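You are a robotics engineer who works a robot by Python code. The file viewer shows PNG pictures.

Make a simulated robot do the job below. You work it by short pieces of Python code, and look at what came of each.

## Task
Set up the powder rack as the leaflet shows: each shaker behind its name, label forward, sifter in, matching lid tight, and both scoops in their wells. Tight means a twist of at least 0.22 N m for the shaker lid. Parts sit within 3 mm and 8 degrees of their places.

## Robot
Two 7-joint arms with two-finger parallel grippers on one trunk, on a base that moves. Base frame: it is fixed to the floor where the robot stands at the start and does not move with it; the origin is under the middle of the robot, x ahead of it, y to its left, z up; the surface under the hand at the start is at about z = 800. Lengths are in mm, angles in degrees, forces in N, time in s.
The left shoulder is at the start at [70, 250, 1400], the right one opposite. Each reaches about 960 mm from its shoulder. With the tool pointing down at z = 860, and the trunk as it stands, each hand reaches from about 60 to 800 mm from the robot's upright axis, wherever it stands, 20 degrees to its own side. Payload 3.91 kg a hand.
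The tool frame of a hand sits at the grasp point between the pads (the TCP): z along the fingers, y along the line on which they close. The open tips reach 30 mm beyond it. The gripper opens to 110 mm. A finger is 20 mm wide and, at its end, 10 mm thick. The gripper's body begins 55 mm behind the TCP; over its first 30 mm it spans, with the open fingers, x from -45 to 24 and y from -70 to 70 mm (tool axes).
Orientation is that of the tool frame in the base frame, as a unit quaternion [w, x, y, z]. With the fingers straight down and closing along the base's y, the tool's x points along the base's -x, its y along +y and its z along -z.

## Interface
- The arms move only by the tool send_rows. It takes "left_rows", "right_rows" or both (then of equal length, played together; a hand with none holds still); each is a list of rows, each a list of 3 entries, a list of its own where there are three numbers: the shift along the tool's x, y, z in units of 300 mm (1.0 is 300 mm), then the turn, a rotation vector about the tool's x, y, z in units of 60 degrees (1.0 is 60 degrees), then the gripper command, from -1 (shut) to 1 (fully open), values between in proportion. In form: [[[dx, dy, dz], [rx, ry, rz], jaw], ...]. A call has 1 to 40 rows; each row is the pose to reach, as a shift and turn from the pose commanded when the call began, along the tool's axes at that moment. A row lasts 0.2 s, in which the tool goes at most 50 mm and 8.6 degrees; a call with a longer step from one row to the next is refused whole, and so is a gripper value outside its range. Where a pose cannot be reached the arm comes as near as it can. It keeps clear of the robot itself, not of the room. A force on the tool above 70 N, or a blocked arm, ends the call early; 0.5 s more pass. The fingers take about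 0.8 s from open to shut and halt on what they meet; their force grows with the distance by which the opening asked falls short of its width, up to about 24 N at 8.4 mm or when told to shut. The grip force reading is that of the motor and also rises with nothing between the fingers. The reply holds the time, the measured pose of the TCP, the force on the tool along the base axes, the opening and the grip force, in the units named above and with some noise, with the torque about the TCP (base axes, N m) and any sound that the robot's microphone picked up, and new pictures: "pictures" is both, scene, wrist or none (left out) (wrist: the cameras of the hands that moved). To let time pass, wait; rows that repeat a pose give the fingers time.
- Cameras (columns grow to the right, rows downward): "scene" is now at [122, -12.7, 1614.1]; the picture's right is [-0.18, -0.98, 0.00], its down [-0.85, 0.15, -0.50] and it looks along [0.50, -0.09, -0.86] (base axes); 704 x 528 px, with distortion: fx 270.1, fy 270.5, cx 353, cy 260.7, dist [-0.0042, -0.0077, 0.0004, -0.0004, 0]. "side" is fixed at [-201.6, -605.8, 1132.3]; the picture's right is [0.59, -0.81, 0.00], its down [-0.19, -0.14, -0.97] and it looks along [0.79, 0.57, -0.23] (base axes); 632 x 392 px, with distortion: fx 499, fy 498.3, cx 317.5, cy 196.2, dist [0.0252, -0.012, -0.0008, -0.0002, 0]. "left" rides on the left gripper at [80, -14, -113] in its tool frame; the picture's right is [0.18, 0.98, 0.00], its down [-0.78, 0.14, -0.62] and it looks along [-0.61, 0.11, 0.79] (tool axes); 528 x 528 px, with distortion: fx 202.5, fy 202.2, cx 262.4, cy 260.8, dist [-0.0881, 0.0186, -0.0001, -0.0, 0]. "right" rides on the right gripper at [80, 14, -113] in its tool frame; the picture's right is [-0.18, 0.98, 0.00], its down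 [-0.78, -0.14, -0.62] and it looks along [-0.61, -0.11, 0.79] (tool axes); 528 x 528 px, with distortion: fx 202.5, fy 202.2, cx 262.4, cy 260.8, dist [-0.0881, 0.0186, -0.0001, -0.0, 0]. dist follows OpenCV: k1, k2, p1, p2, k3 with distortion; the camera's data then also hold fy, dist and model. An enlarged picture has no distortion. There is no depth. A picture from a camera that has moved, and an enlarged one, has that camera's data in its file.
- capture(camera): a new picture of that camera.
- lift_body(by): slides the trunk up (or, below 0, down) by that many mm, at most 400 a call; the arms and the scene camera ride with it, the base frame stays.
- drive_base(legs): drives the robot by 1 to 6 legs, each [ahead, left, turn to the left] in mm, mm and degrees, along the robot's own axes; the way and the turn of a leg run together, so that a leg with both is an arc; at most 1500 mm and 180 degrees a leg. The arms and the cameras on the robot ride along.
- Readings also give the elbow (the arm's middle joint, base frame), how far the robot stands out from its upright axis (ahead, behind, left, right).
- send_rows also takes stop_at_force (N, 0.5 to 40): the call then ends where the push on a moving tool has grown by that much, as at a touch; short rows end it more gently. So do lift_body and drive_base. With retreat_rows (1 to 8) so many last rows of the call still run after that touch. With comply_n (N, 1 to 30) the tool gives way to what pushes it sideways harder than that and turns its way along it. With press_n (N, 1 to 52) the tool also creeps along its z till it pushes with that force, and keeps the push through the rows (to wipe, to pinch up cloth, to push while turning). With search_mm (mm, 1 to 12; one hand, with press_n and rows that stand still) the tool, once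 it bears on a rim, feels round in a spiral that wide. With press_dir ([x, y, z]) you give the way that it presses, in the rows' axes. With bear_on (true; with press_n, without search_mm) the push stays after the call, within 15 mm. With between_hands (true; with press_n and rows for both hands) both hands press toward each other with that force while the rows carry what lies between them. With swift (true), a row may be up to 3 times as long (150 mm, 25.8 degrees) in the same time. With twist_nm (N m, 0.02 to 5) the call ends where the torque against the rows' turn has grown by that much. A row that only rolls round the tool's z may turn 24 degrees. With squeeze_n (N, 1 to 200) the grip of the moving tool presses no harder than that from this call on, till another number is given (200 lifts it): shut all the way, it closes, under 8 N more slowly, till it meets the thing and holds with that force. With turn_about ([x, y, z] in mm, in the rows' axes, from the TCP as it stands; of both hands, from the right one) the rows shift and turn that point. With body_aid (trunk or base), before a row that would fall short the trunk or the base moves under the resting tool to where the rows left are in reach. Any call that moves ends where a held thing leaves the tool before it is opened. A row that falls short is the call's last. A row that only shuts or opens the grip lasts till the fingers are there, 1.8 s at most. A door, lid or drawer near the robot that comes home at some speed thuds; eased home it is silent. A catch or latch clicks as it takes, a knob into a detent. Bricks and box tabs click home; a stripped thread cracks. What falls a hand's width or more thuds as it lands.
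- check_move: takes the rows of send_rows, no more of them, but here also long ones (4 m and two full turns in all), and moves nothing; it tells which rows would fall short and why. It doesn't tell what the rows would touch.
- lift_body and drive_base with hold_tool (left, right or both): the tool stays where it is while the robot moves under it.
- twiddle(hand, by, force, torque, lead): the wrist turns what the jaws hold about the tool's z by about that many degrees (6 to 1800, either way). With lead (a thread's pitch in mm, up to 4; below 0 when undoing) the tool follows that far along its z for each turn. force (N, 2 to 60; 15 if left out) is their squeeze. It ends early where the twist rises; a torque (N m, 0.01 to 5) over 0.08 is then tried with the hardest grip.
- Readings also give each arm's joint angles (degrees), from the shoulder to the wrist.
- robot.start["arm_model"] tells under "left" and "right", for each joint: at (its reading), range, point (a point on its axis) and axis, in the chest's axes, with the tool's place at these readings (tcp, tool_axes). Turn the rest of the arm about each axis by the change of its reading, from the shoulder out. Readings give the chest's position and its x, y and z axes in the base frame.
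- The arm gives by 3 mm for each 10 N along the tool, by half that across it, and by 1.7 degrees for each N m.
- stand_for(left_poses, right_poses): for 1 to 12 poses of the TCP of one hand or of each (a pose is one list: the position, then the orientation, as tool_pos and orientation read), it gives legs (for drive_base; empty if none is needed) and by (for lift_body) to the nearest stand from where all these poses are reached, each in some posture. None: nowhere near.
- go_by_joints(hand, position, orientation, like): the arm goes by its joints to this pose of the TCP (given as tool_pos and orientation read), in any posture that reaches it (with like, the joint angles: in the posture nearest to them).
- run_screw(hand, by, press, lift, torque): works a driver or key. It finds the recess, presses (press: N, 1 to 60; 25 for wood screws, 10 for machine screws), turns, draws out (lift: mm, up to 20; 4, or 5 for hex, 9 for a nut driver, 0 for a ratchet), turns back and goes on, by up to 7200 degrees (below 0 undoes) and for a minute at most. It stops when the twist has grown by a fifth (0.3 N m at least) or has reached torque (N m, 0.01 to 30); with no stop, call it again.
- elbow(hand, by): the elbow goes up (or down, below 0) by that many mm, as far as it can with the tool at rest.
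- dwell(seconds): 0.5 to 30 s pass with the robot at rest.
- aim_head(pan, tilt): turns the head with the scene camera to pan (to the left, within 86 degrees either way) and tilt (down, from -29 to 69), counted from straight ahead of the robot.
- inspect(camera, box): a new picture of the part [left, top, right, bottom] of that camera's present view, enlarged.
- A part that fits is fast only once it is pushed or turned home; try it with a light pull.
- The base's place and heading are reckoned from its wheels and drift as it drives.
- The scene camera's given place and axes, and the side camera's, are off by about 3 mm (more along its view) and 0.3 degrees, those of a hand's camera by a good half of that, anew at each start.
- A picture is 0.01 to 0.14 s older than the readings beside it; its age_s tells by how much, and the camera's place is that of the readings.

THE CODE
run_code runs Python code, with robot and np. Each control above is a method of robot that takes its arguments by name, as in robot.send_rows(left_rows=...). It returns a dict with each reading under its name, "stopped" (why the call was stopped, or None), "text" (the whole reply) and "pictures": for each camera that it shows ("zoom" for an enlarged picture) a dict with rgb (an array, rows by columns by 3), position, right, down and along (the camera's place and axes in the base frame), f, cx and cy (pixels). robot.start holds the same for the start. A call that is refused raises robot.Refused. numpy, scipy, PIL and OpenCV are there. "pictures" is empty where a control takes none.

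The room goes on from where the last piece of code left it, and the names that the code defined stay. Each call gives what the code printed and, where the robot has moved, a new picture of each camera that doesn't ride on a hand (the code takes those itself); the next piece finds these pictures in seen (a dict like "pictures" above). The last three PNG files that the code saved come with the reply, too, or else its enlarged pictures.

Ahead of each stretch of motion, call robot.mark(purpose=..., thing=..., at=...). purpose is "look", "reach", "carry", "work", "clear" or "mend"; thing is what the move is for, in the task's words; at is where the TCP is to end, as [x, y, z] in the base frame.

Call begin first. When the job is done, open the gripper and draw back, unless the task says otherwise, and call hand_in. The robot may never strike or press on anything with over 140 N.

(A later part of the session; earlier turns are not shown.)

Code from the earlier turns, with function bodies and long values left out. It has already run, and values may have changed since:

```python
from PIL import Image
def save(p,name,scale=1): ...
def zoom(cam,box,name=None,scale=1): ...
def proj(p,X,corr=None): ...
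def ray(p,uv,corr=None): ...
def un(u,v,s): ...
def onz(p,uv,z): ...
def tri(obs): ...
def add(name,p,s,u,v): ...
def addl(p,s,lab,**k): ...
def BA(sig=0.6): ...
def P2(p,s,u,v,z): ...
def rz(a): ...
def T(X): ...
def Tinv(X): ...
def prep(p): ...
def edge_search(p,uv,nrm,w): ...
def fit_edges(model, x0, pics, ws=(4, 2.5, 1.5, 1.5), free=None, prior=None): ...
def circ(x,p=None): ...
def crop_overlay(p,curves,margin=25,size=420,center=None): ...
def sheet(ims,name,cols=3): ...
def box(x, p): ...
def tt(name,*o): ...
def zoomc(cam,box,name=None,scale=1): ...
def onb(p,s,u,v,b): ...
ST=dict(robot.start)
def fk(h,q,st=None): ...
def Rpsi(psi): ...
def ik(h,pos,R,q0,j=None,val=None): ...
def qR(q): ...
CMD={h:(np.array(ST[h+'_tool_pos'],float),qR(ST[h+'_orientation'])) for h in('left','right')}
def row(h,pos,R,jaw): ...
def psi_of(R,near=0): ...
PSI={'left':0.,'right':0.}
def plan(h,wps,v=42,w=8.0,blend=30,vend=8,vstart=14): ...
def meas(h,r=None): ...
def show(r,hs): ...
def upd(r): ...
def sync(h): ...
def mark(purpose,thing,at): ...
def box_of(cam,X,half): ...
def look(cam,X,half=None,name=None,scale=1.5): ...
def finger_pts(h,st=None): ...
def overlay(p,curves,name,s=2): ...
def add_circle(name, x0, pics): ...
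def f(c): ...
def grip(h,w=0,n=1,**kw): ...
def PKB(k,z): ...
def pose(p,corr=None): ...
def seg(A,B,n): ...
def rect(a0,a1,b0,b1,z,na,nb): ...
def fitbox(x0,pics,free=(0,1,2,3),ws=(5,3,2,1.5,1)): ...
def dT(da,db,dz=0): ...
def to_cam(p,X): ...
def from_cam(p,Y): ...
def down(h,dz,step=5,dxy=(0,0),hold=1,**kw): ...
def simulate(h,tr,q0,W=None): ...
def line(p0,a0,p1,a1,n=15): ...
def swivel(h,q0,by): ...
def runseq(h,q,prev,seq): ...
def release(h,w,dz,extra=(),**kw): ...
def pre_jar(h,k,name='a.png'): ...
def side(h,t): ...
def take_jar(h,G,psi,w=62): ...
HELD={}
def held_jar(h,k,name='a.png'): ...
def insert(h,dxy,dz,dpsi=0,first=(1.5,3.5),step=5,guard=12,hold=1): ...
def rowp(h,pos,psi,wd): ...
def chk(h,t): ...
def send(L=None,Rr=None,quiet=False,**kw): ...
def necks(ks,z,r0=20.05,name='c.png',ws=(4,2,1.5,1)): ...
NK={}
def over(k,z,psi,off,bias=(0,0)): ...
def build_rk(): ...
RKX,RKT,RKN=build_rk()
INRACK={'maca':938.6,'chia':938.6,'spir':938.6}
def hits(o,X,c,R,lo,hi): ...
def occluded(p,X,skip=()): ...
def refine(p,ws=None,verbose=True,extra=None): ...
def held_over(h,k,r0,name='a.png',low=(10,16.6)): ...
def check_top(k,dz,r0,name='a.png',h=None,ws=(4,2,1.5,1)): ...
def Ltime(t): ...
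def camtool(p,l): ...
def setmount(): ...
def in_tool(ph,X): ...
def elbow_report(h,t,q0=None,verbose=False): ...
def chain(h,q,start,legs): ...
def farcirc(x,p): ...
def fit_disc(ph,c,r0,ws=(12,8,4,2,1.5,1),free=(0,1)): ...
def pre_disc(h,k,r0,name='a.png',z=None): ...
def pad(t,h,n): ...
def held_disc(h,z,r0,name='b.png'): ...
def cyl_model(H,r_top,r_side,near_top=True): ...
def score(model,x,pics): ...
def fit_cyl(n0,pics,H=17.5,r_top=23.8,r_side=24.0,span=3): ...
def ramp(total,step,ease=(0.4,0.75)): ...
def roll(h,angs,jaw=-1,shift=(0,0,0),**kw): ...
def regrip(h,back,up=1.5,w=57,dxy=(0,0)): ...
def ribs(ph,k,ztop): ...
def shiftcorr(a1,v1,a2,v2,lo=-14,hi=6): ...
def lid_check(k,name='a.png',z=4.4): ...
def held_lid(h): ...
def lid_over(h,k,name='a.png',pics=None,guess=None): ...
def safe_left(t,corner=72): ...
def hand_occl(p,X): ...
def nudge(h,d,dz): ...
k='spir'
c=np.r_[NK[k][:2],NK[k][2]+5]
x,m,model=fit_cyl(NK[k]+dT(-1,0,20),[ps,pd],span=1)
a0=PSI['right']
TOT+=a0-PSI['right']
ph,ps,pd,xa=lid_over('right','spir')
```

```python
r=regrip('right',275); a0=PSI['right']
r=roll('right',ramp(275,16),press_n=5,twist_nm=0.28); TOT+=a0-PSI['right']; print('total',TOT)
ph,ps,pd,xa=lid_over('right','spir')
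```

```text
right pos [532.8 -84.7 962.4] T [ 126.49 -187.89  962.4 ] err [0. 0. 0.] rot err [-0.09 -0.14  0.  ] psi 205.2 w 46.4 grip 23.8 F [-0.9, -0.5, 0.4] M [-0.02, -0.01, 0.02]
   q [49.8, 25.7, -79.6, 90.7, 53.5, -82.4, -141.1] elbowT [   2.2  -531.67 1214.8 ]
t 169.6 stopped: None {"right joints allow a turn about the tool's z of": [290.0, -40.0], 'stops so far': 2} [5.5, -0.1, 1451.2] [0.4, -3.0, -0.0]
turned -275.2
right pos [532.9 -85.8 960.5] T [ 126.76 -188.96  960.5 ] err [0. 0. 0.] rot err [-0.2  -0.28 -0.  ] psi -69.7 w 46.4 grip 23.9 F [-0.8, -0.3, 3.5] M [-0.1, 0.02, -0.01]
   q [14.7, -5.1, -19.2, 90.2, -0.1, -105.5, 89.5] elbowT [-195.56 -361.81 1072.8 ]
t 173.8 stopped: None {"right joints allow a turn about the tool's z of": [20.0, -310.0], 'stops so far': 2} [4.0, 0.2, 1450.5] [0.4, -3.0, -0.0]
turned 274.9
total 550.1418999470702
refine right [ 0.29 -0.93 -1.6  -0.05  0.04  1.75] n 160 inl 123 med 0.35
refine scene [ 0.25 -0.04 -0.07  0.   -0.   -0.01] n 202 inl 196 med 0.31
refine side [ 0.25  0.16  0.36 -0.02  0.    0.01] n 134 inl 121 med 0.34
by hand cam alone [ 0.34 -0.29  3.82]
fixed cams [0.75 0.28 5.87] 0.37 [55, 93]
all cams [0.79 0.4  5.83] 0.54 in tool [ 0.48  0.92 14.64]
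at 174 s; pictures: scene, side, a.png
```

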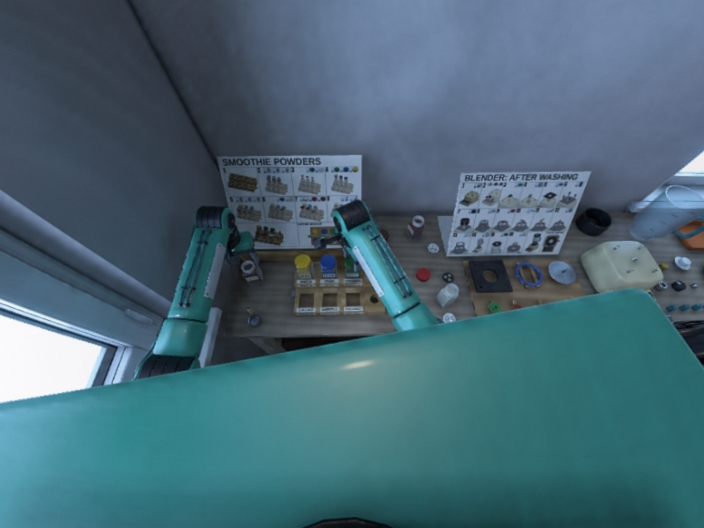

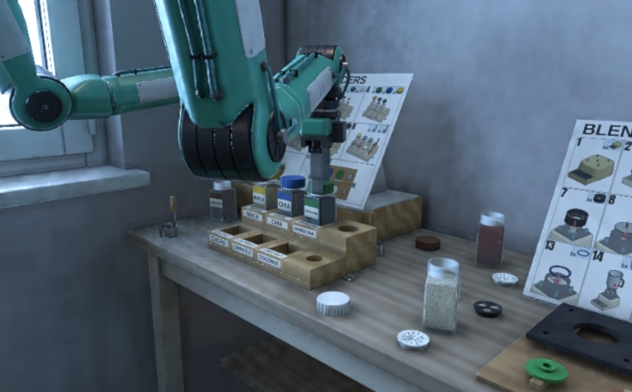

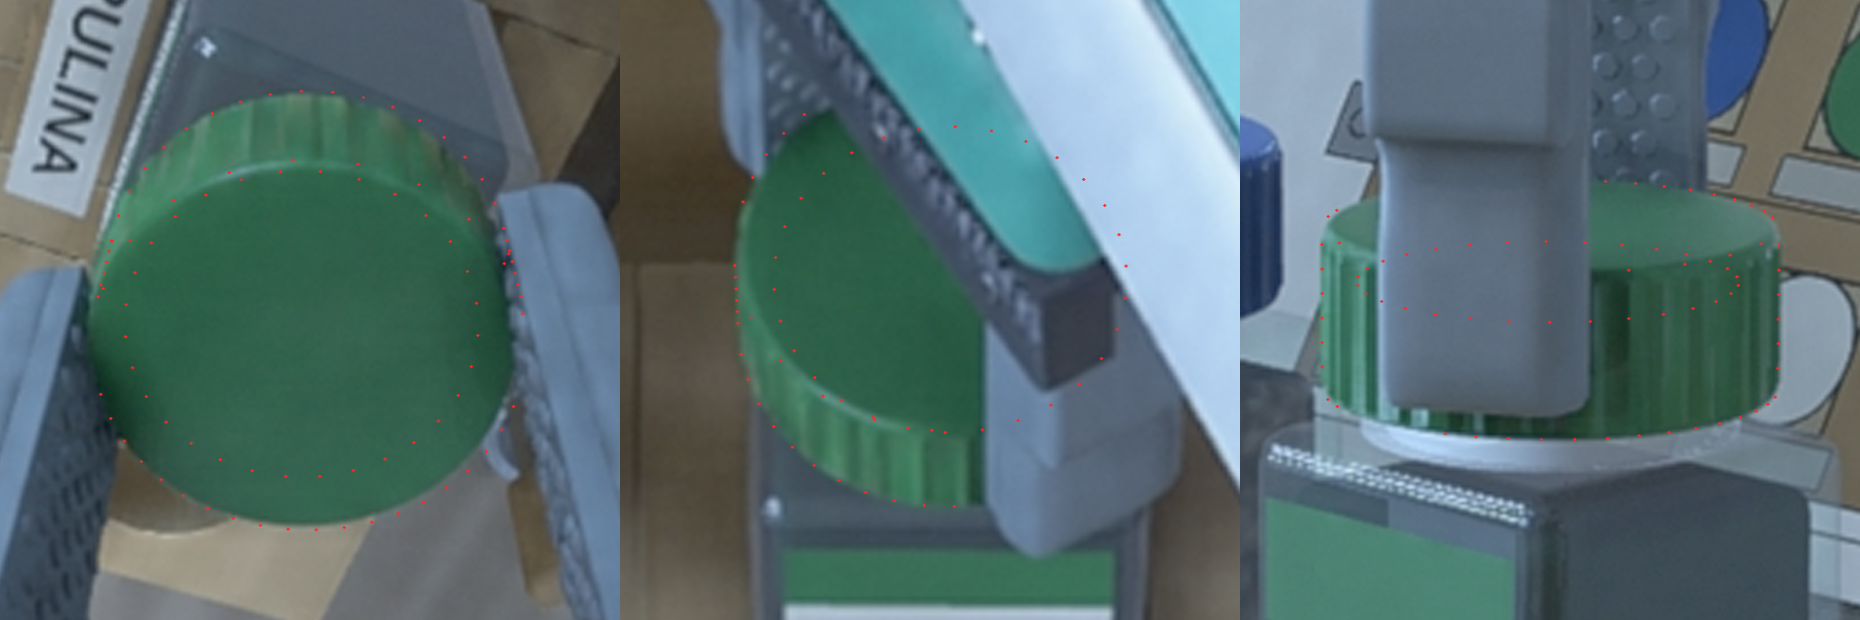

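```python
r=regrip('right',260,up=1.8); a0=PSI['right']
def last_stroke(fast,total,step=14):
    a=[6,16]; 
    while a[-1]+step<fast-12: a.append(a[-1]+step)
    a.append(a[-1]+10); a.append(a[-1]+7)
    while a[-1]+5<=total and len(a)<40: a.append(a[-1]+5)
    return a
angs=last_stroke(155,240); print(angs)
r=roll('right',angs,press_n=5,twist_nm=0.32); TOT+=a0-PSI['right']; print('total',TOT); print(r['text'][:1500])
ph,ps,pd,xa=lid_over('right','spir')
```

```text
right pos [533.4 -84.3 959. ] T [ 127.02 -187.4   959.  ] err [0. 0. 0.] rot err [-0.45 -0.15  0.  ] psi 190.2 w 46.3 grip 23.3 F [-0.2, -0.5, 0.4] M [-0.04, 0.02, 0.0]
   q [48.1, 25.3, -77.6, 90.3, 52.0, -83.5, -127.2] elbowT [  -5.73 -531.53 1208.8 ]
t 177.8 stopped: None {"right joints allow a turn about the tool's z of": [280.0, -50.0], 'stops so far': 2} [4.6, 0.2, 1451.0] [0.4, -3.0, -0.0]
turned -259.9
[6, 16, 30, 44, 58, 72, 86, 100, 114, 128, 142, 152, 159, 164, 169, 174, 179, 184, 189, 194, 199, 204, 209, 214, 219, 224, 229, 234, 239]
right pos [534.  -84.9 957.1] T [ 127.7 -187.9  957.1] err [0. 0. 0.] rot err [ 0.23 -0.22 -0.  ] psi 2.4 w 46.3 grip 24.0 F [0.9, 0.9, 0.6] M [0.0, 0.0, -0.01]
   q [22.2, 9.3, -37.1, 90.2, 20.7, -101.9, 35.1] elbowT [-131.69 -452.65 1090.  ]
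t 183.1 stopped: stopped in row 20 (right hand): the torque grew by the amount asked; the commanded pose is now the measured one {"right joints allow a turn about the tool's z of": [90.0, -240.0], 'stops so far': 2} [4.2, 0.4, 1450.9] [0.4, -3.0, -0.0]
turned 187.8
total 737.9475577884797
time_s: 183.1
left_tool_pos: [603.4, 250.0, 939.8]
left_orientation: [-0.001, -0.022, 1.0, 0.0]
left_wrist_force: [0.0, 0.3, -0.6]
left_wrist_torque: [0.02, -0.03, 0.0]
left_width: 63.4
left_grip_force: 0.1
left_joint angles: [22.8, 12.2, -16.1, 79.4, 17.3, -98.3, 15.9]
left_elbow: [238.0, 326.4, 1094.9]
right_tool_pos: [534.0, -84.9, 957.1]
right_orientation: [0.002, -0.021, 1.0, 0.002]
right_wrist_force: [0.9, 0.9, 0.6]
right_wrist_torque: [0.0, 0.0, -0.01]
right_width: 46.3
right_grip_force: 24.0
right_joint angles: [22.2, 9.3, -37.1, 90.2, 20.7, -101.9, 35.1]
right_elbow: [236.0, -305.3, 1090.0]
right joints allow a turn about the tool's z of: [90.0, -240.0]
trunk travel left (down, up): [-886.0, 54.0]
robot x, y, heading: [0.4, -3.0, -0.0]
stands out: [651.0, 290.0, 400.0, 380.0]
chest position: [4.2, 0.4, 1450.9]
chest axes: [[1.0, 0.0, -0.0036], [0.0, 1.0, -0.0003], [0.0036, 0.0003, 1.0]]
head pan, tilt: [-10.3, 59.5]
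stops so far: 2
stopped in row 20 (right hand): the torque grew by the amount asked; the commanded pose is now the measured one
refine right [-0.23 -1.01 -1.09  0.09  0.09  0.09] n 130 inl 126 med 0.32
refine scene [ 0.21 -0.05 -0.    0.   -0.   -0.01] n 196 inl 189 med 0.3
refine side [ 0.25  0.15  0.37 -0.02  0.    0.01] n 134 inl 126 med 0.31
by hand cam alone [1.07 0.8  1.9 ]
fixed cams masked [15, 92]
all cams [0.82 0.5  2.69] 0.42 in tool [ 0.44 -0.06 15.84]
at 183 s; pictures: scene, side, a.png
```

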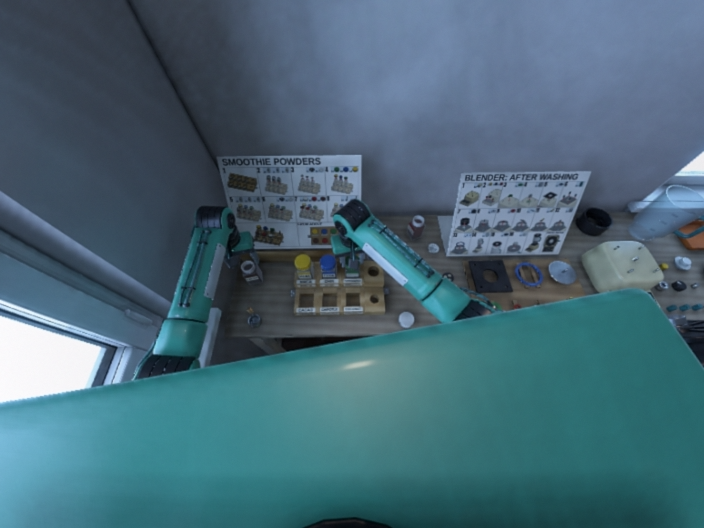

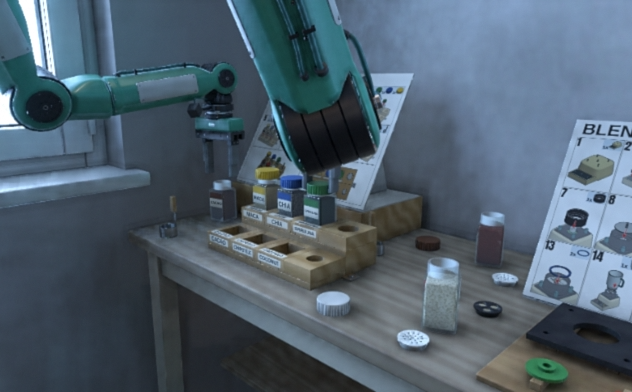

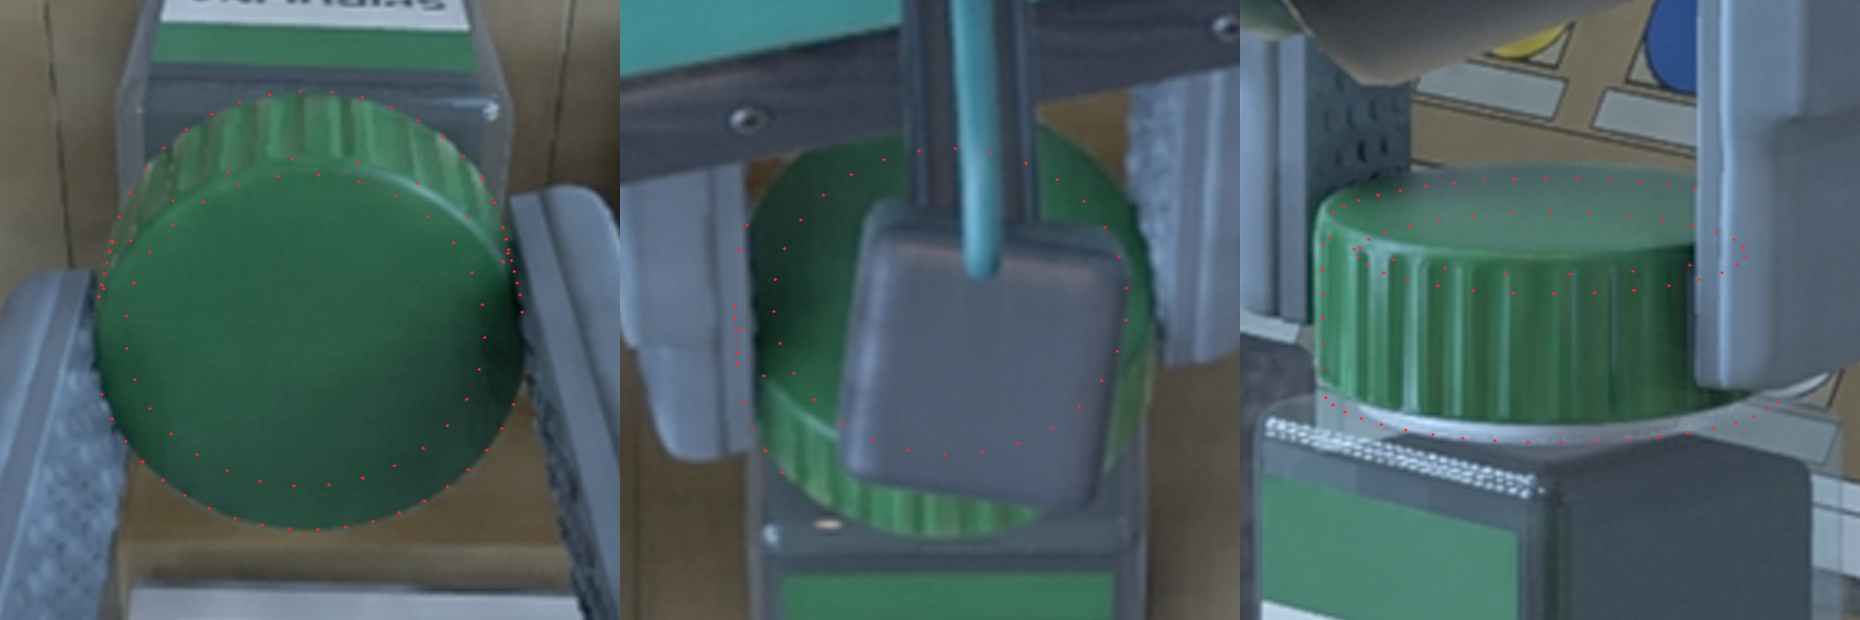

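```python
INRACK['spir']=943
am=robot.start['arm_model']['right']
print([j['range'] for j in am['joints']] if 'joints' in am else am)
Y=PKB('maca',949)+dT(-0.3,0.77)
A0=215
t=release('right',57,44,extra=[(np.r_[Y[:2],1001],A0,60),(np.r_[Y[:2],990],A0,60)],blend=[14,8])
print(len(t),[(T(p).round(0).tolist(),round(a)) for p,a,w in t])
o,q=elbow_report('right',t,verbose=True)
tt_=[(np.r_[Y[:2],965],a,0) for a in np.arange(A0,-80,-7.5)]
s=simulate('right',tt_,q)
for (p,a,w),(qq,e) in list(zip(tt_,s))[::3]: print(round(a),qq.round(0),T(e).round(0))
for by in (30,60):
    q2=swivel('right',s[0][0],by); s2=simulate('right',tt_,q2); print(by,q2.round(0),[(round(a),qq.round(0).tolist()) for (p,a,w),(qq,e) in list(zip(tt_,s2))[-9::4]])
```

```text
{'at': [43.03, 39.99, -40.13, 109.98, 60.4, -113.3, 48.11], 'range': [[-66.0, 170.0], [-23.0, 147.0], [-147.0, 147.0], [2.0, 144.0], [-164.0, 164.0], [-115.0, 115.0], [-172.0, 172.0]], 'point': [[64.9, -173.8, 0.7], [64.9, -249.4, 0.7], [127.9, -326.5, -66.3], [291.7, -496.6, -218.0], [379.6, -424.4, -179.8], [533.3, -252.3, -79.4], [533.6, -252.3, -134.4]], 'axis': [[0.0, -1.0, 0.0005], [-0.7285, -0.0003, -0.685], [0.5249, -0.6429, -0.5579], [0.133, -0.5854, 0.7997], [0.6108, 0.6839, 0.399], [0.7444, -0.6677, 0.005], [0.0062, -0.0005, -1.0]], 'slides': [False, False, False, False, False, False, False], 'tcp': [534.4, -252.4, -269.4], 'tool_axes': [[-1.0, -0.0001, -0.0062], [0.0, 1.0, -0.0005], [0.0062, -0.0005, -1.0]]}
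33 [([128.0, -188.0, 957.0], 2), ([128.0, -188.0, 957.0], 2), ([128.0, -188.0, 973.0], 2), ([128.0, -186.0, 995.0], 5), ([128.0, -181.0, 1000.0], 12), ([128.0, -175.0, 1001.0], 20), ([127.0, -170.0, 1001.0], 28), ([127.0, -164.0, 1001.0], 36), ([127.0, -159.0, 1001.0], 44), ([127.0, -153.0, 1001.0], 52), ([127.0, -147.0, 1001.0], 59), ([127.0, -142.0, 1001.0], 67), ([127.0, -136.0, 1001.0], 75), ([127.0, -131.0, 1001.0], 83), ([127.0, -125.0, 1001.0], 91), ([127.0, -119.0, 1001.0], 99), ([127.0, -114.0, 1001.0], 106), ([126.0, -108.0, 1001.0], 114), ([126.0, -103.0, 1001.0], 122), ([126.0, -97.0, 1001.0], 130), ([126.0, -92.0, 1001.0], 138), ([126.0, -86.0, 1001.0], 146), ([126.0, -80.0, 1001.0], 153), ([126.0, -75.0, 1001.0], 161), ([126.0, -69.0, 1001.0], 169), ([126.0, -64.0, 1001.0], 177), ([126.0, -58.0, 1001.0], 185), ([126.0, -53.0, 1001.0], 193), ([125.0, -47.0, 1001.0], 200), ([125.0, -43.0, 1001.0], 206), ([125.0, -40.0, 1000.0], 211), ([125.0, -37.0, 997.0], 214), ([125.0, -37.0, 990.0], 215)]
right {'maxb': -390, 'minz': 1092, 'j6': -107, 'j7': (-147, 35), 'j2': 6, 'corner': 237, 'end': array([  27., -390., 1230.]), 'q': array([  56.,    6.,  -83.,   74.,   57.,  -84., -147.])}
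215 [  55.    5.  -84.   71.   56.  -81. -148.] [  20. -386. 1222.]
192 [  52.    5.  -80.   71.   53.  -83. -127.] [  12. -385. 1210.]
170 [  50.    4.  -77.   71.   49.  -85. -106.] [   2. -383. 1198.]
148 [ 48.   3. -73.  71.  46. -87. -86.] [  -8. -381. 1187.]
125 [ 45.   3. -69.  71.  42. -89. -65.] [ -20. -377. 1175.]
102 [ 43.   1. -64.  71.  38. -91. -45.] [ -33. -372. 1163.]
80 [ 40.   0. -60.  71.  34. -93. -25.] [ -47. -365. 1152.]
58 [ 37.  -2. -55.  71.  29. -95.  -5.] [ -61. -356. 1141.]
35 [ 35.  -4. -51.  71.  24. -96.  14.] [ -77. -346. 1132.]
12 [ 32.  -6. -46.  71.  19. -98.  33.] [ -94. -334. 1124.]
-10 [ 30.  -8. -41.  71.  13. -99.  52.] [-111. -320. 1117.]
-32 [  28.  -11.  -36.   71.    8. -100.   70.] [-127. -304. 1113.]
-55 [  25.  -14.  -31.   71.    2. -100.   89.] [-144. -287. 1111.]
-78 [  24.  -18.  -26.   71.   -4. -100.  107.] [-160. -269. 1112.]
30 [  60.    5.  -92.   71.   63.  -76. -145.] [(-18, [36.0, -3.0, -53.0, 71.0, 27.0, -96.0, 68.0]), (-48, [33.0, -6.0, -46.0, 71.0, 20.0, -98.0, 93.0]), (-78, [29.0, -9.0, -40.0, 71.0, 12.0, -99.0, 119.0])]
60 [  65.    4. -101.   71.   70.  -71. -143.] [(-18, [45.0, 2.0, -68.0, 71.0, 42.0, -90.0, 77.0]), (-48, [41.0, 1.0, -62.0, 71.0, 36.0, -92.0, 104.0]), (-78, [38.0, -1.0, -56.0, 71.0, 30.0, -95.0, 130.0])]
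at 183 s; pictures: none, as the robot has not moved
```

```python
assert chk('right',t)
mark('reach','yellow lid',np.r_[Y[:2],965])
r=send(Rr=t); assert not r['stopped']
lid_check('spir','b.png')
def lid_in_tool(h,X,name='a.png'):
    ph=look(h,X,70); x,m=fit_disc(ph,X,23.7); x2,m2=fit_disc(ph,x[:3],23.7,ws=(2,2,2),free=(0,1,2))
    o1,o2=in_tool(ph,x[:3]),in_tool(ph,x2[:3]); p,R=meas(h)
    print('fixed z',o1,round(m,2),'free z',o2,round(m2,2),'by readings',R.T@(np.array(X)-p))
    Image.fromarray(crop_overlay(ph,[circ(x2)[0][::2]],110,700)).save(name); return o1,o2
o1,o2=lid_in_tool('right',Y)
```

```text
check right every row is in reach
right pos [554.2  64.2 991.5] T [124.07 -37.48 991.5 ] err [-1.35 -0.64  1.5 ] rot err [ 0.54 -0.19  0.02] psi 215.0 w 59.4 grip 0.0 F [0.0, 0.5, -0.4] M [0.02, 0.01, -0.03]
   q [55.9, 6.5, -82.6, 76.2, 56.3, -84.2, -146.0] elbowT [  30.73 -393.02 1228.5 ]
t 190.5 stopped: None {"right joints allow a turn about the tool's z of": [240.0, -30.0], 'stops so far': 2} [5.7, -0.5, 1450.4] [0.4, -3.0, -0.0]
spir lid top - pocket centre [0.24 0.56 4.45] 0.4
fixed z [ 2.33  0.56 43.44] 0.35 free z [ 1.27  0.63 45.18] 0.26 by readings [ 1.13  0.49 42.51]
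at 191 s; pictures: scene, side, b.png, a.png
```

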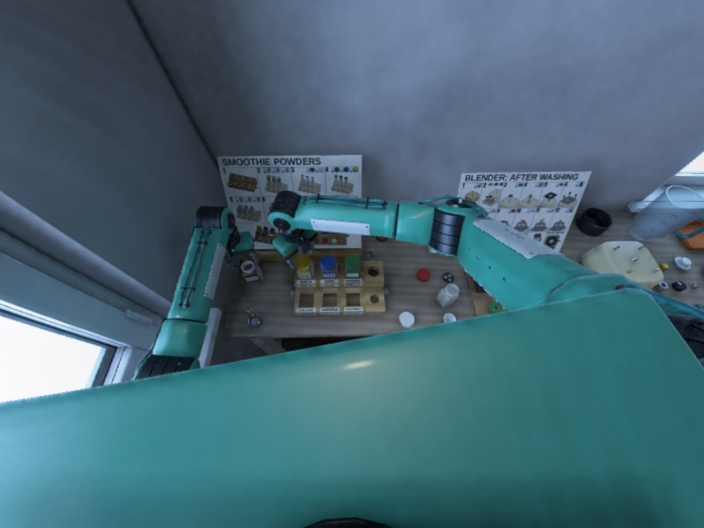

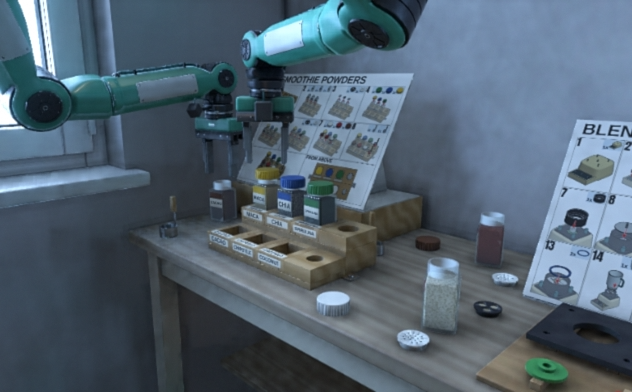

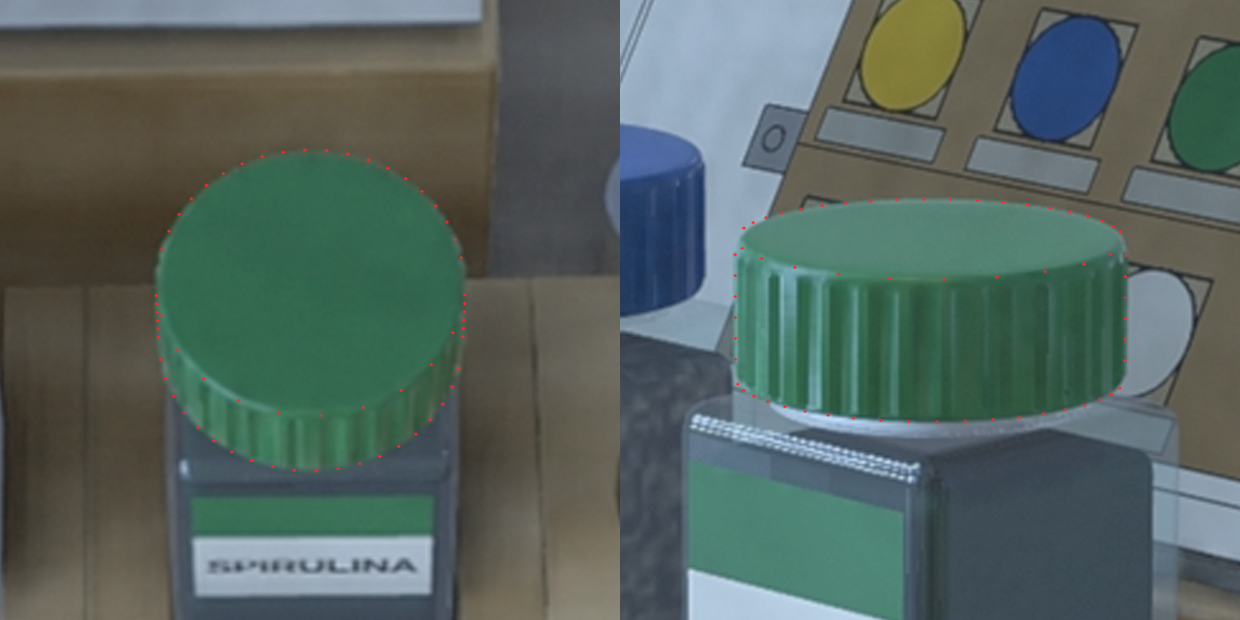

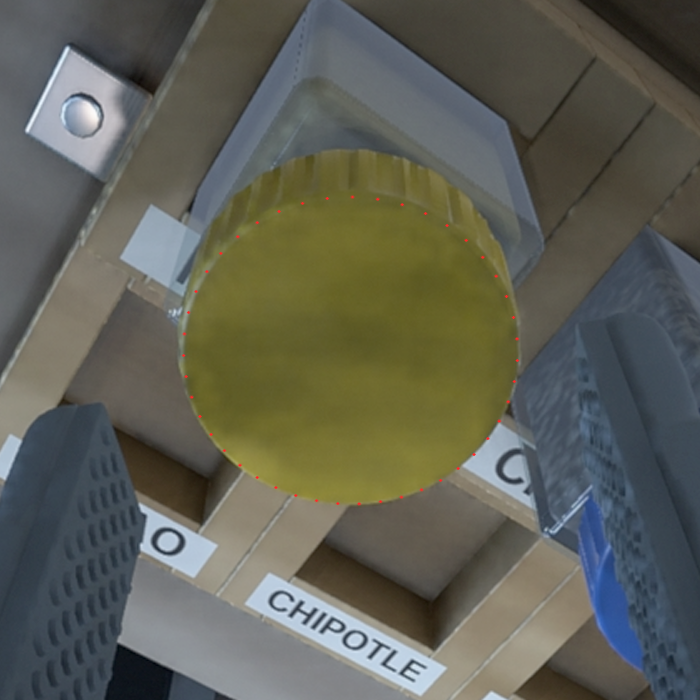

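```python
R=CMD['right'][1]; G=CMD['right'][0]+R@np.array([1.5,0.55,27.0])
p0=CMD['right'][0]; d=G-p0
t=[(p0+d*[1,1,0.2],PSI['right'],58),(p0+d*[1,1,0.6],PSI['right'],58),(p0+d*[1,1,0.9],PSI['right'],57),(G,PSI['right'],57)]
r=send(Rr=t); assert not r['stopped']
o1,o2=lid_in_tool('right',Y)
```

```text
right pos [555.1  65.3 965.2] T [124.78 -36.25 965.2 ] err [-1.99  0.05  2.2 ] rot err [ 0.36 -0.37  0.17] psi 215.0 w 56.4 grip 0.0 F [-0.6, 1.1, -0.2] M [0.02, 0.01, -0.02]
   q [54.5, 5.4, -83.7, 72.7, 54.9, -81.6, -147.3] elbowT [  19.73 -393.26 1221.3 ]
t 191.6 stopped: None {"right joints allow a turn about the tool's z of": [240.0, -30.0], 'stops so far': 2} [5.6, -0.6, 1450.4] [0.4, -3.0, -0.0]
fixed z [ 2.39  0.14 15.32] 0.55 free z [ 1.5  -0.06 16.42] 0.4 by readings [-0.04  0.65 16.2 ]
at 192 s; pictures: scene, side, a.png
```

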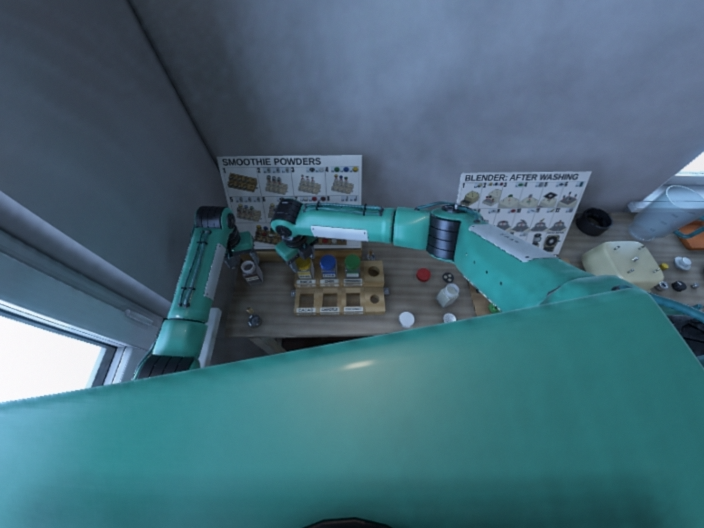

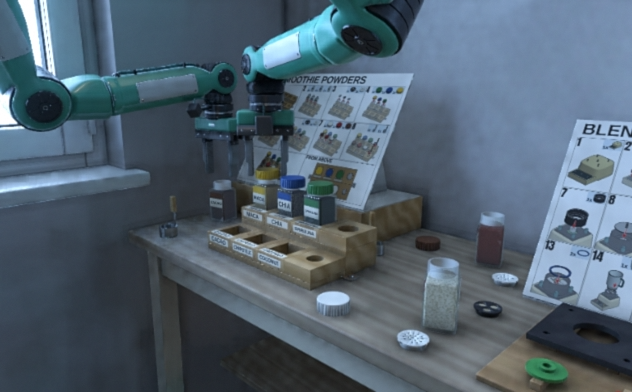

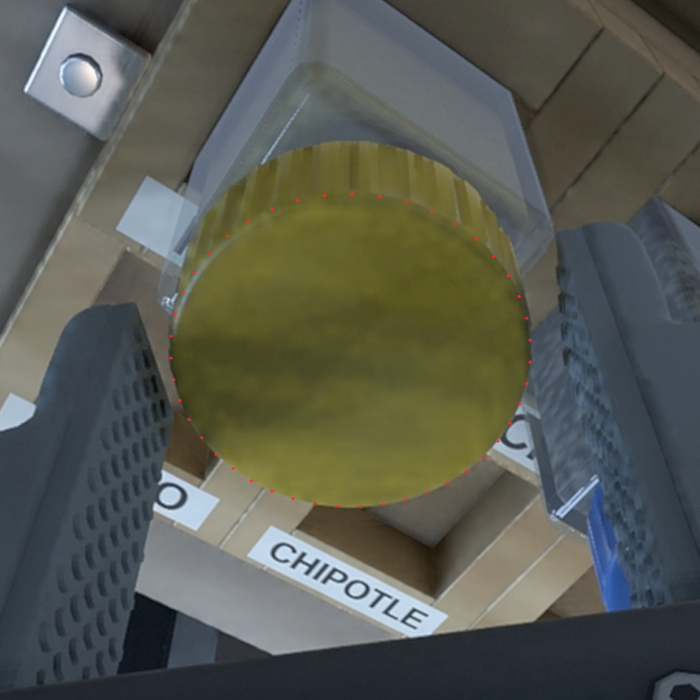

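```python
R=CMD['right'][1]; G=CMD['right'][0]+R@np.array([0.7,0,0])
r=send(Rr=[(G,PSI['right'],57),(G,PSI['right'],0)]); assert 45<r['right_width']<49
p,R=meas('right'); ph=look('right',Y,70); x,m=fit_disc(ph,Y,23.7); x2,m2=fit_disc(ph,x[:3],23.7,ws=(2,2,2),free=(0,1,2)); X=0.3*x[:3]+0.7*x2[:3]; print(in_tool(ph,X)); HELD['right']=(to_cam(ph,X),in_tool(ph,X),ph,x2)
mark('work','yellow lid',G-[0,0,6])
TOT=0; a0=PSI['right']
r=roll('right',ramp(255,14),press_n=5,twist_nm=0.28); TOT+=a0-PSI['right']; print('total',TOT)
ph,ps,pd,xa=lid_over('right','maca')
```

```text
right pos [556.   64.7 965.4] T [125.77 -36.7  965.4 ] err [-1.67 -0.96  2.4 ] rot err [ 0.18 -0.18  0.17] psi 215.0 w 46.8 grip 23.7 F [0.8, 0.4, 0.9] M [-0.01, -0.01, -0.02]
   q [54.5, 5.4, -83.6, 72.5, 55.0, -81.6, -147.4] elbowT [  19.73 -393.26 1221.3 ]
t 192.7 stopped: None {"right joints allow a turn about the tool's z of": [240.0, -30.0], 'stops so far': 2} [5.6, -0.5, 1450.4] [0.4, -3.0, -0.0]
[ 0.6   0.1  16.43]
right pos [557.8  63.5 962.2] T [127.73 -37.6  962.2 ] err [0. 0. 0.] rot err [-0.11 -0.44 -0.  ] psi -28.1 w 46.8 grip 23.6 F [0.8, 1.0, 2.2] M [0.11, 0.05, 0.01]
   q [26.4, -11.7, -34.8, 72.2, 5.7, -99.8, 65.2] elbowT [-134.29 -303.59 1112.  ]
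t 197.2 stopped: stopped in row 20 (right hand): the arm was blocked (upper arm on the robot's body); the commanded pose is now the measured one {"right joints allow a turn about the tool's z of": [0.0, -270.0], 'the right upper arm leant on something, up to 39 N': '', 'hardest press of base, trunk or arm so far': '37 N', 'stops so far': 3} [4.2, 2.0, 1449.9] [0.4, -3.0, -0.0]
turned 243.1
total 243.12764122228356
refine right [-0.42 -1.35 -1.81  0.09  0.13  0.1 ] n 247 inl 228 med 0.34
refine scene [ 0.03 -0.09  0.31 -0.01 -0.01  0.01] n 169 inl 160 med 0.25
refine side [ 0.11  0.09  0.08  0.    0.01 -0.  ] n 106 inl 102 med 0.27
by hand cam alone [ 0.56 -0.59  6.84]
fixed cams [-0.04 -0.07  8.43] 0.46 [68, 65]
all cams [-0.25 -0.34  8.45] 0.5 in tool [ 1.44  0.07 14.81]
at 197 s; hardest press of base, trunk or arm so far: 37 N; pictures: scene, side, a.png
```

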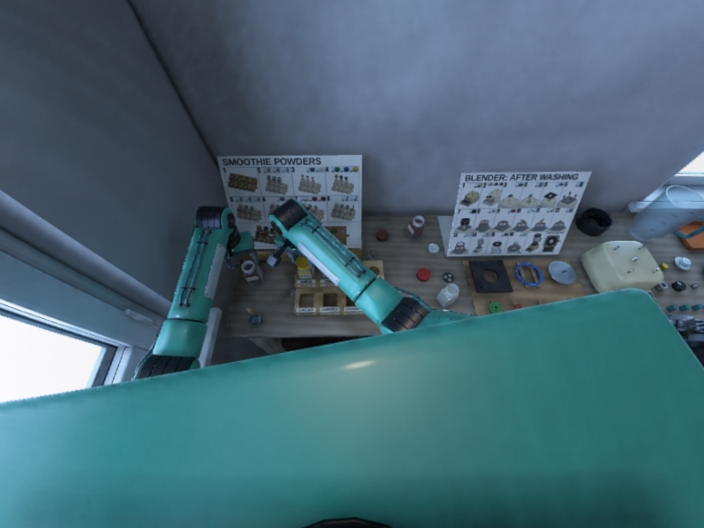

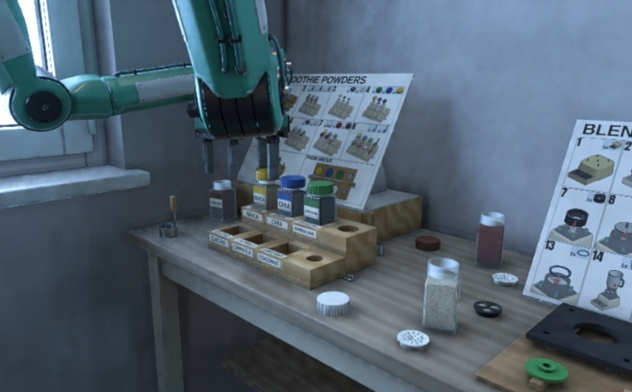

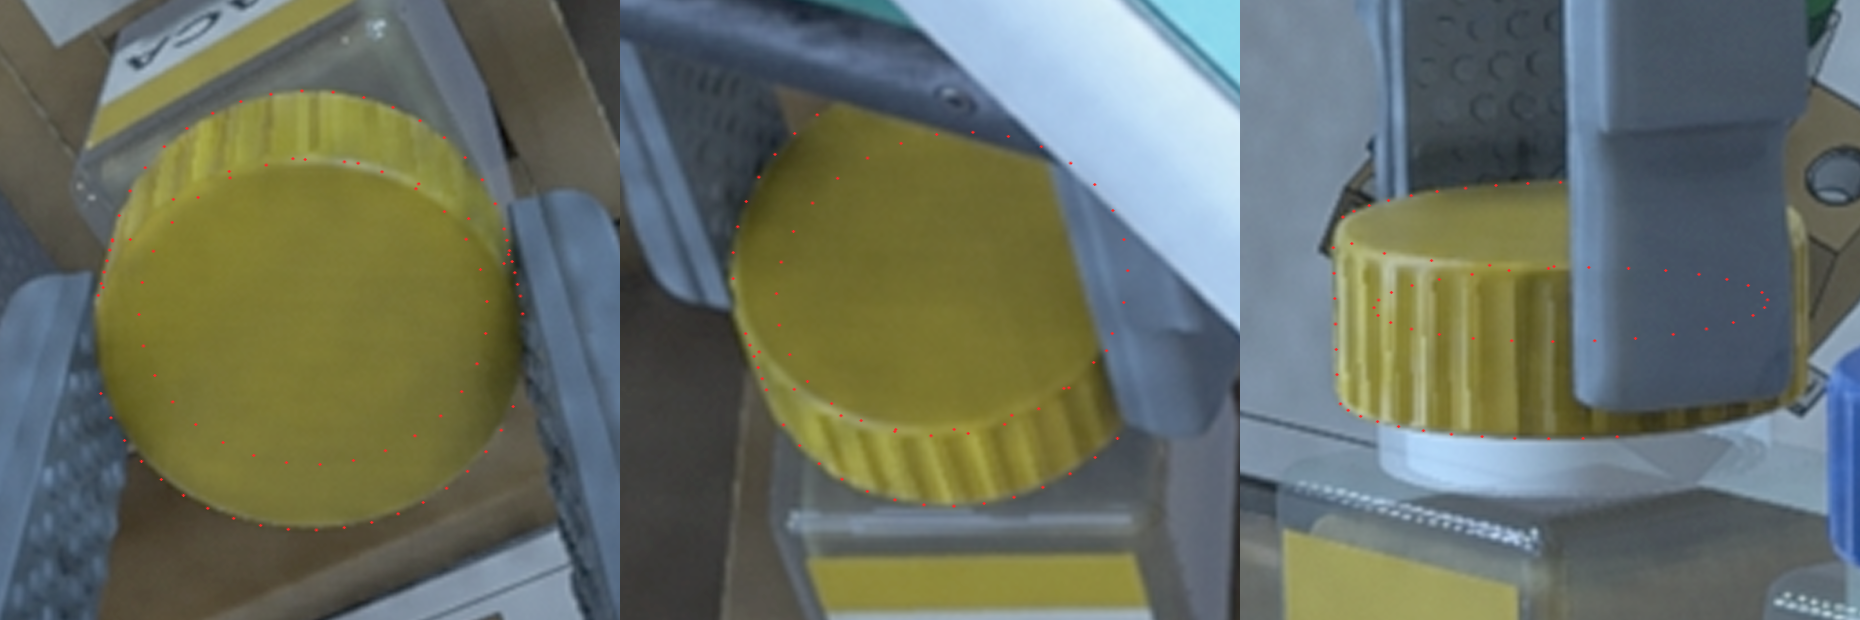

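```python
mark('mend','yellow lid',CMD['right'][0]+[0,0,1.5])
back=215-PSI['right']; jw=57/55-1
angs=[0]+[-a for a in ramp(back,23,ease=(0.55,))]
r=roll('right',angs,jw,shift=dT(-1.0,0.3,1.5)); assert not r['stopped']
q=np.array(ST['right_joint angles']); q2=swivel('right',q,55)
tt_=[(CMD['right'][0],a,0) for a in np.arange(215,-70,-7.5)]
s2=simulate('right',tt_,q2); print(q2.round(0),[(round(a),qq.round(0).tolist(),T(e).round(0).tolist()) for (p,a,w),(qq,e) in list(zip(tt_,s2))[-9::4]])
r=robot.elbow(hand='right',by=55); upd(r); show(r,['right'])
o1,o2=lid_in_tool('right',np.r_[Y[:2],947])
s2=simulate('right',tt_,ST['right_joint angles']); print([(round(a),qq.round(0).tolist(),T(e).round(0).tolist()) for (p,a,w),(qq,e) in list(zip(tt_,s2))[-9::4]])
```

```text
right pos [556.4  64.3 963.8] T [126.23 -37.03 963.8 ] err [0. 0. 0.] rot err [-0.16 -0.65  0.  ] psi 215.0 w 56.6 grip 0.0 F [1.3, -0.1, -0.3] M [0.01, -0.01, 0.0]
   q [55.0, 5.4, -84.6, 72.5, 55.3, -81.2, -147.0] elbowT [  22.95 -390.62 1222.8 ]
t 200.1 stopped: None {"right joints allow a turn about the tool's z of": [250.0, -30.0], 'the right upper arm leant on something, up to 38 N': '', 'hardest press of base, trunk or arm so far': '37 N', 'stops so far': 3} [5.0, 1.6, 1450.6] [0.4, -3.0, -0.0]
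turned -243.1
[  65.    5. -100.   73.   68.  -72. -142.] [(-2, [45.0, 3.0, -69.0, 71.0, 42.0, -89.0, 62.0], [-19.0, -377.0, 1174.0]), (-32, [42.0, 1.0, -63.0, 71.0, 37.0, -92.0, 89.0], [-37.0, -370.0, 1158.0]), (-62, [38.0, -1.0, -57.0, 71.0, 31.0, -94.0, 115.0], [-56.0, -359.0, 1144.0])]
right pos [555.3  66.  965.3] T [124.87 -35.53 965.3 ] err [-1.1  1.7  1.5] rot err [-0.19 -0.54  0.15] psi 215.0 w 56.6 grip 0.0 F [0.3, 0.7, -0.4] M [0.02, -0.04, 0.02]
   q [66.1, 4.7, -101.5, 72.6, 69.4, -70.9, -141.1] elbowT [  55.48 -380.65 1283.8 ]
t 201.2 stopped: None {'hardest press of base, trunk or arm so far': '37 N', 'stops so far': 3} [5.5, 1.3, 1449.8] [0.4, -3.0, -0.0]
fixed z [-0.66  1.28 17.61] 0.4 free z [ 0.41  1.49 16.6 ] 0.5 by readings [-0.57  0.94 18.31]
[(-2, [47.0, 3.0, -72.0, 71.0, 45.0, -88.0, 64.0], [-9.0, -381.0, 1183.0]), (-32, [44.0, 2.0, -66.0, 71.0, 40.0, -90.0, 91.0], [-26.0, -375.0, 1167.0]), (-62, [40.0, 0.0, -60.0, 71.0, 34.0, -93.0, 118.0], [-44.0, -366.0, 1151.0])]
at 201 s; hardest press of base, trunk or arm so far: 37 N; pictures: scene, side, a.png
```

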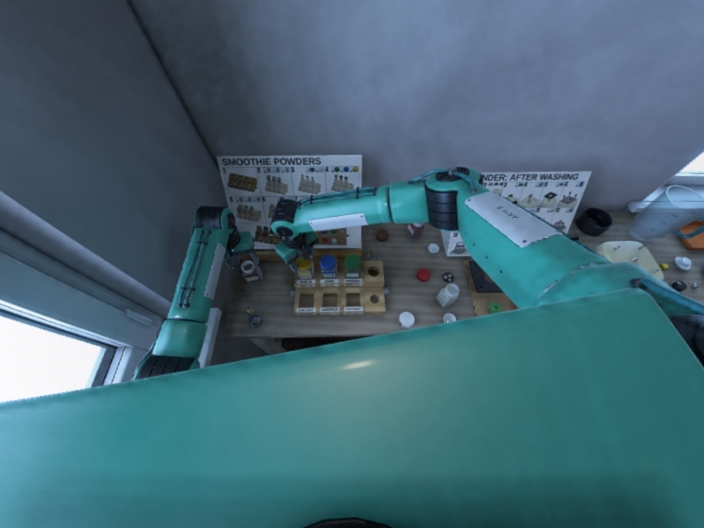

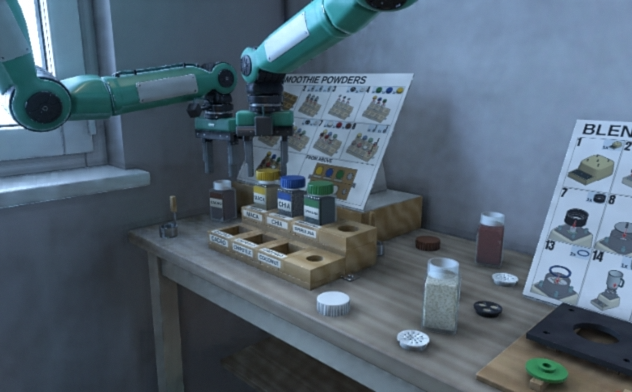

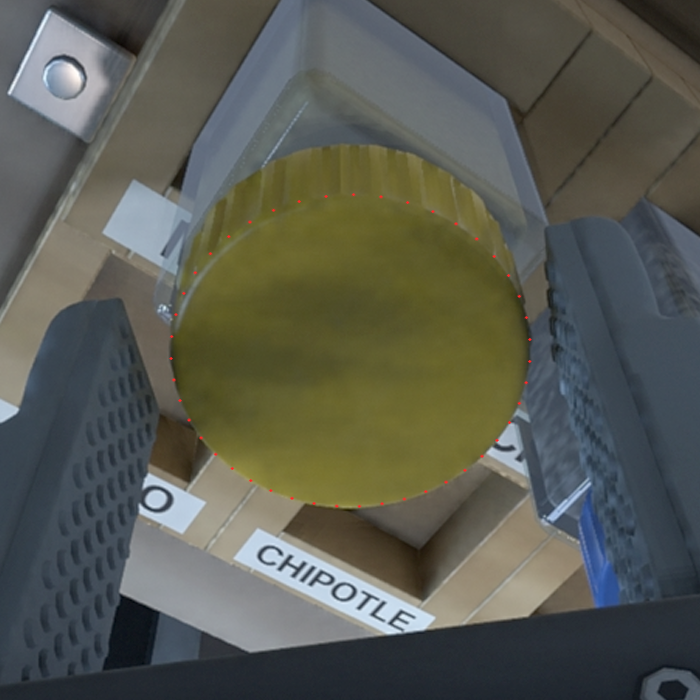

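```python
def stroke_j2(h,total):
    tt_=[(CMD[h][0],a,0) for a in np.arange(PSI[h],PSI[h]-total-1,-5)]
    s=simulate(h,tt_,ST[h+'_joint angles']); Q=np.array([q for q,e in s]); print('stroke: j2 min',Q[:,1].min().round(1),'j6 min',Q[:,5].min().round(1),'j7 max',Q[:,6].max().round(1),'elbow end',T(s[-1][1]).round(0)); return Q[:,1].min()
R=CMD['right'][1]; G=CMD['right'][0]+R@np.array([-0.2,1.1,0.6])
mark('work','yellow lid',G-[0,0,4])
r=send(Rr=[(G,PSI['right'],57),(G,PSI['right'],0)]); assert 45<r['right_width']<49
assert stroke_j2('right',260)>-3
a0=PSI['right']
r=roll('right',ramp(260,16),press_n=5,twist_nm=0.28); TOT+=a0-PSI['right']; print('total',TOT)
ph,ps,pd,xa=lid_over('right','maca')
```

```text
right pos [556.3  63.2 964.3] T [126.3  -38.13 964.3 ] err [-0.57 -0.08  1.1 ] rot err [-0.15 -0.29  0.  ] psi 215.0 w 46.3 grip 23.9 F [-0.6, 0.6, 0.7] M [-0.02, -0.03, -0.02]
   q [66.0, 4.8, -101.4, 72.4, 69.5, -70.9, -141.4] elbowT [  56.98 -380.51 1288.7 ]
t 202.2 stopped: None {"right joints allow a turn about the tool's z of": [340.0, -30.0], 'hardest press of base, trunk or arm so far': '37 N', 'stops so far': 3} [5.6, 1.4, 1449.8] [0.4, -3.0, -0.0]
stroke: j2 min 1.5 j6 min -91.5 j7 max 102.0 elbow end [ -34. -372. 1159.]
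right pos [557.7  65.4 962.4] T [127.34 -35.74 962.4 ] err [0. 0. 0.] rot err [ 0.08 -0.41 -0.  ] psi -44.7 w 46.3 grip 24.3 F [0.1, -0.1, 3.6] M [0.06, 0.06, 0.01]
   q [37.2, -1.1, -55.9, 72.1, 29.2, -94.7, 97.4] elbowT [ -60.83 -358.87 1137.2 ]
t 206.2 stopped: None {"right joints allow a turn about the tool's z of": [80.0, -290.0], 'hardest press of base, trunk or arm so far': '37 N', 'stops so far': 3} [4.8, 1.5, 1449.3] [0.4, -3.0, -0.0]
turned 259.7
total 502.8141864899086
refine right [-0.2  -0.79 -0.77 -0.04  0.1   1.53] n 290 inl 263 med 0.34
refine scene [ 0.06 -0.01  0.28 -0.   -0.    0.01] n 244 inl 233 med 0.26
refine side [ 0.13  0.1   0.12 -0.    0.01  0.  ] n 106 inl 101 med 0.28
by hand cam alone [ 0.66 -0.08  6.13]
fixed cams [0.66 0.41 6.22] 0.36 [57, 102]
all cams [0.34 0.15 6.28] 0.41 in tool [ 0.99  0.11 16.28]
at 206 s; hardest press of base, trunk or arm so far: 37 N; pictures: scene, side, a.png
```

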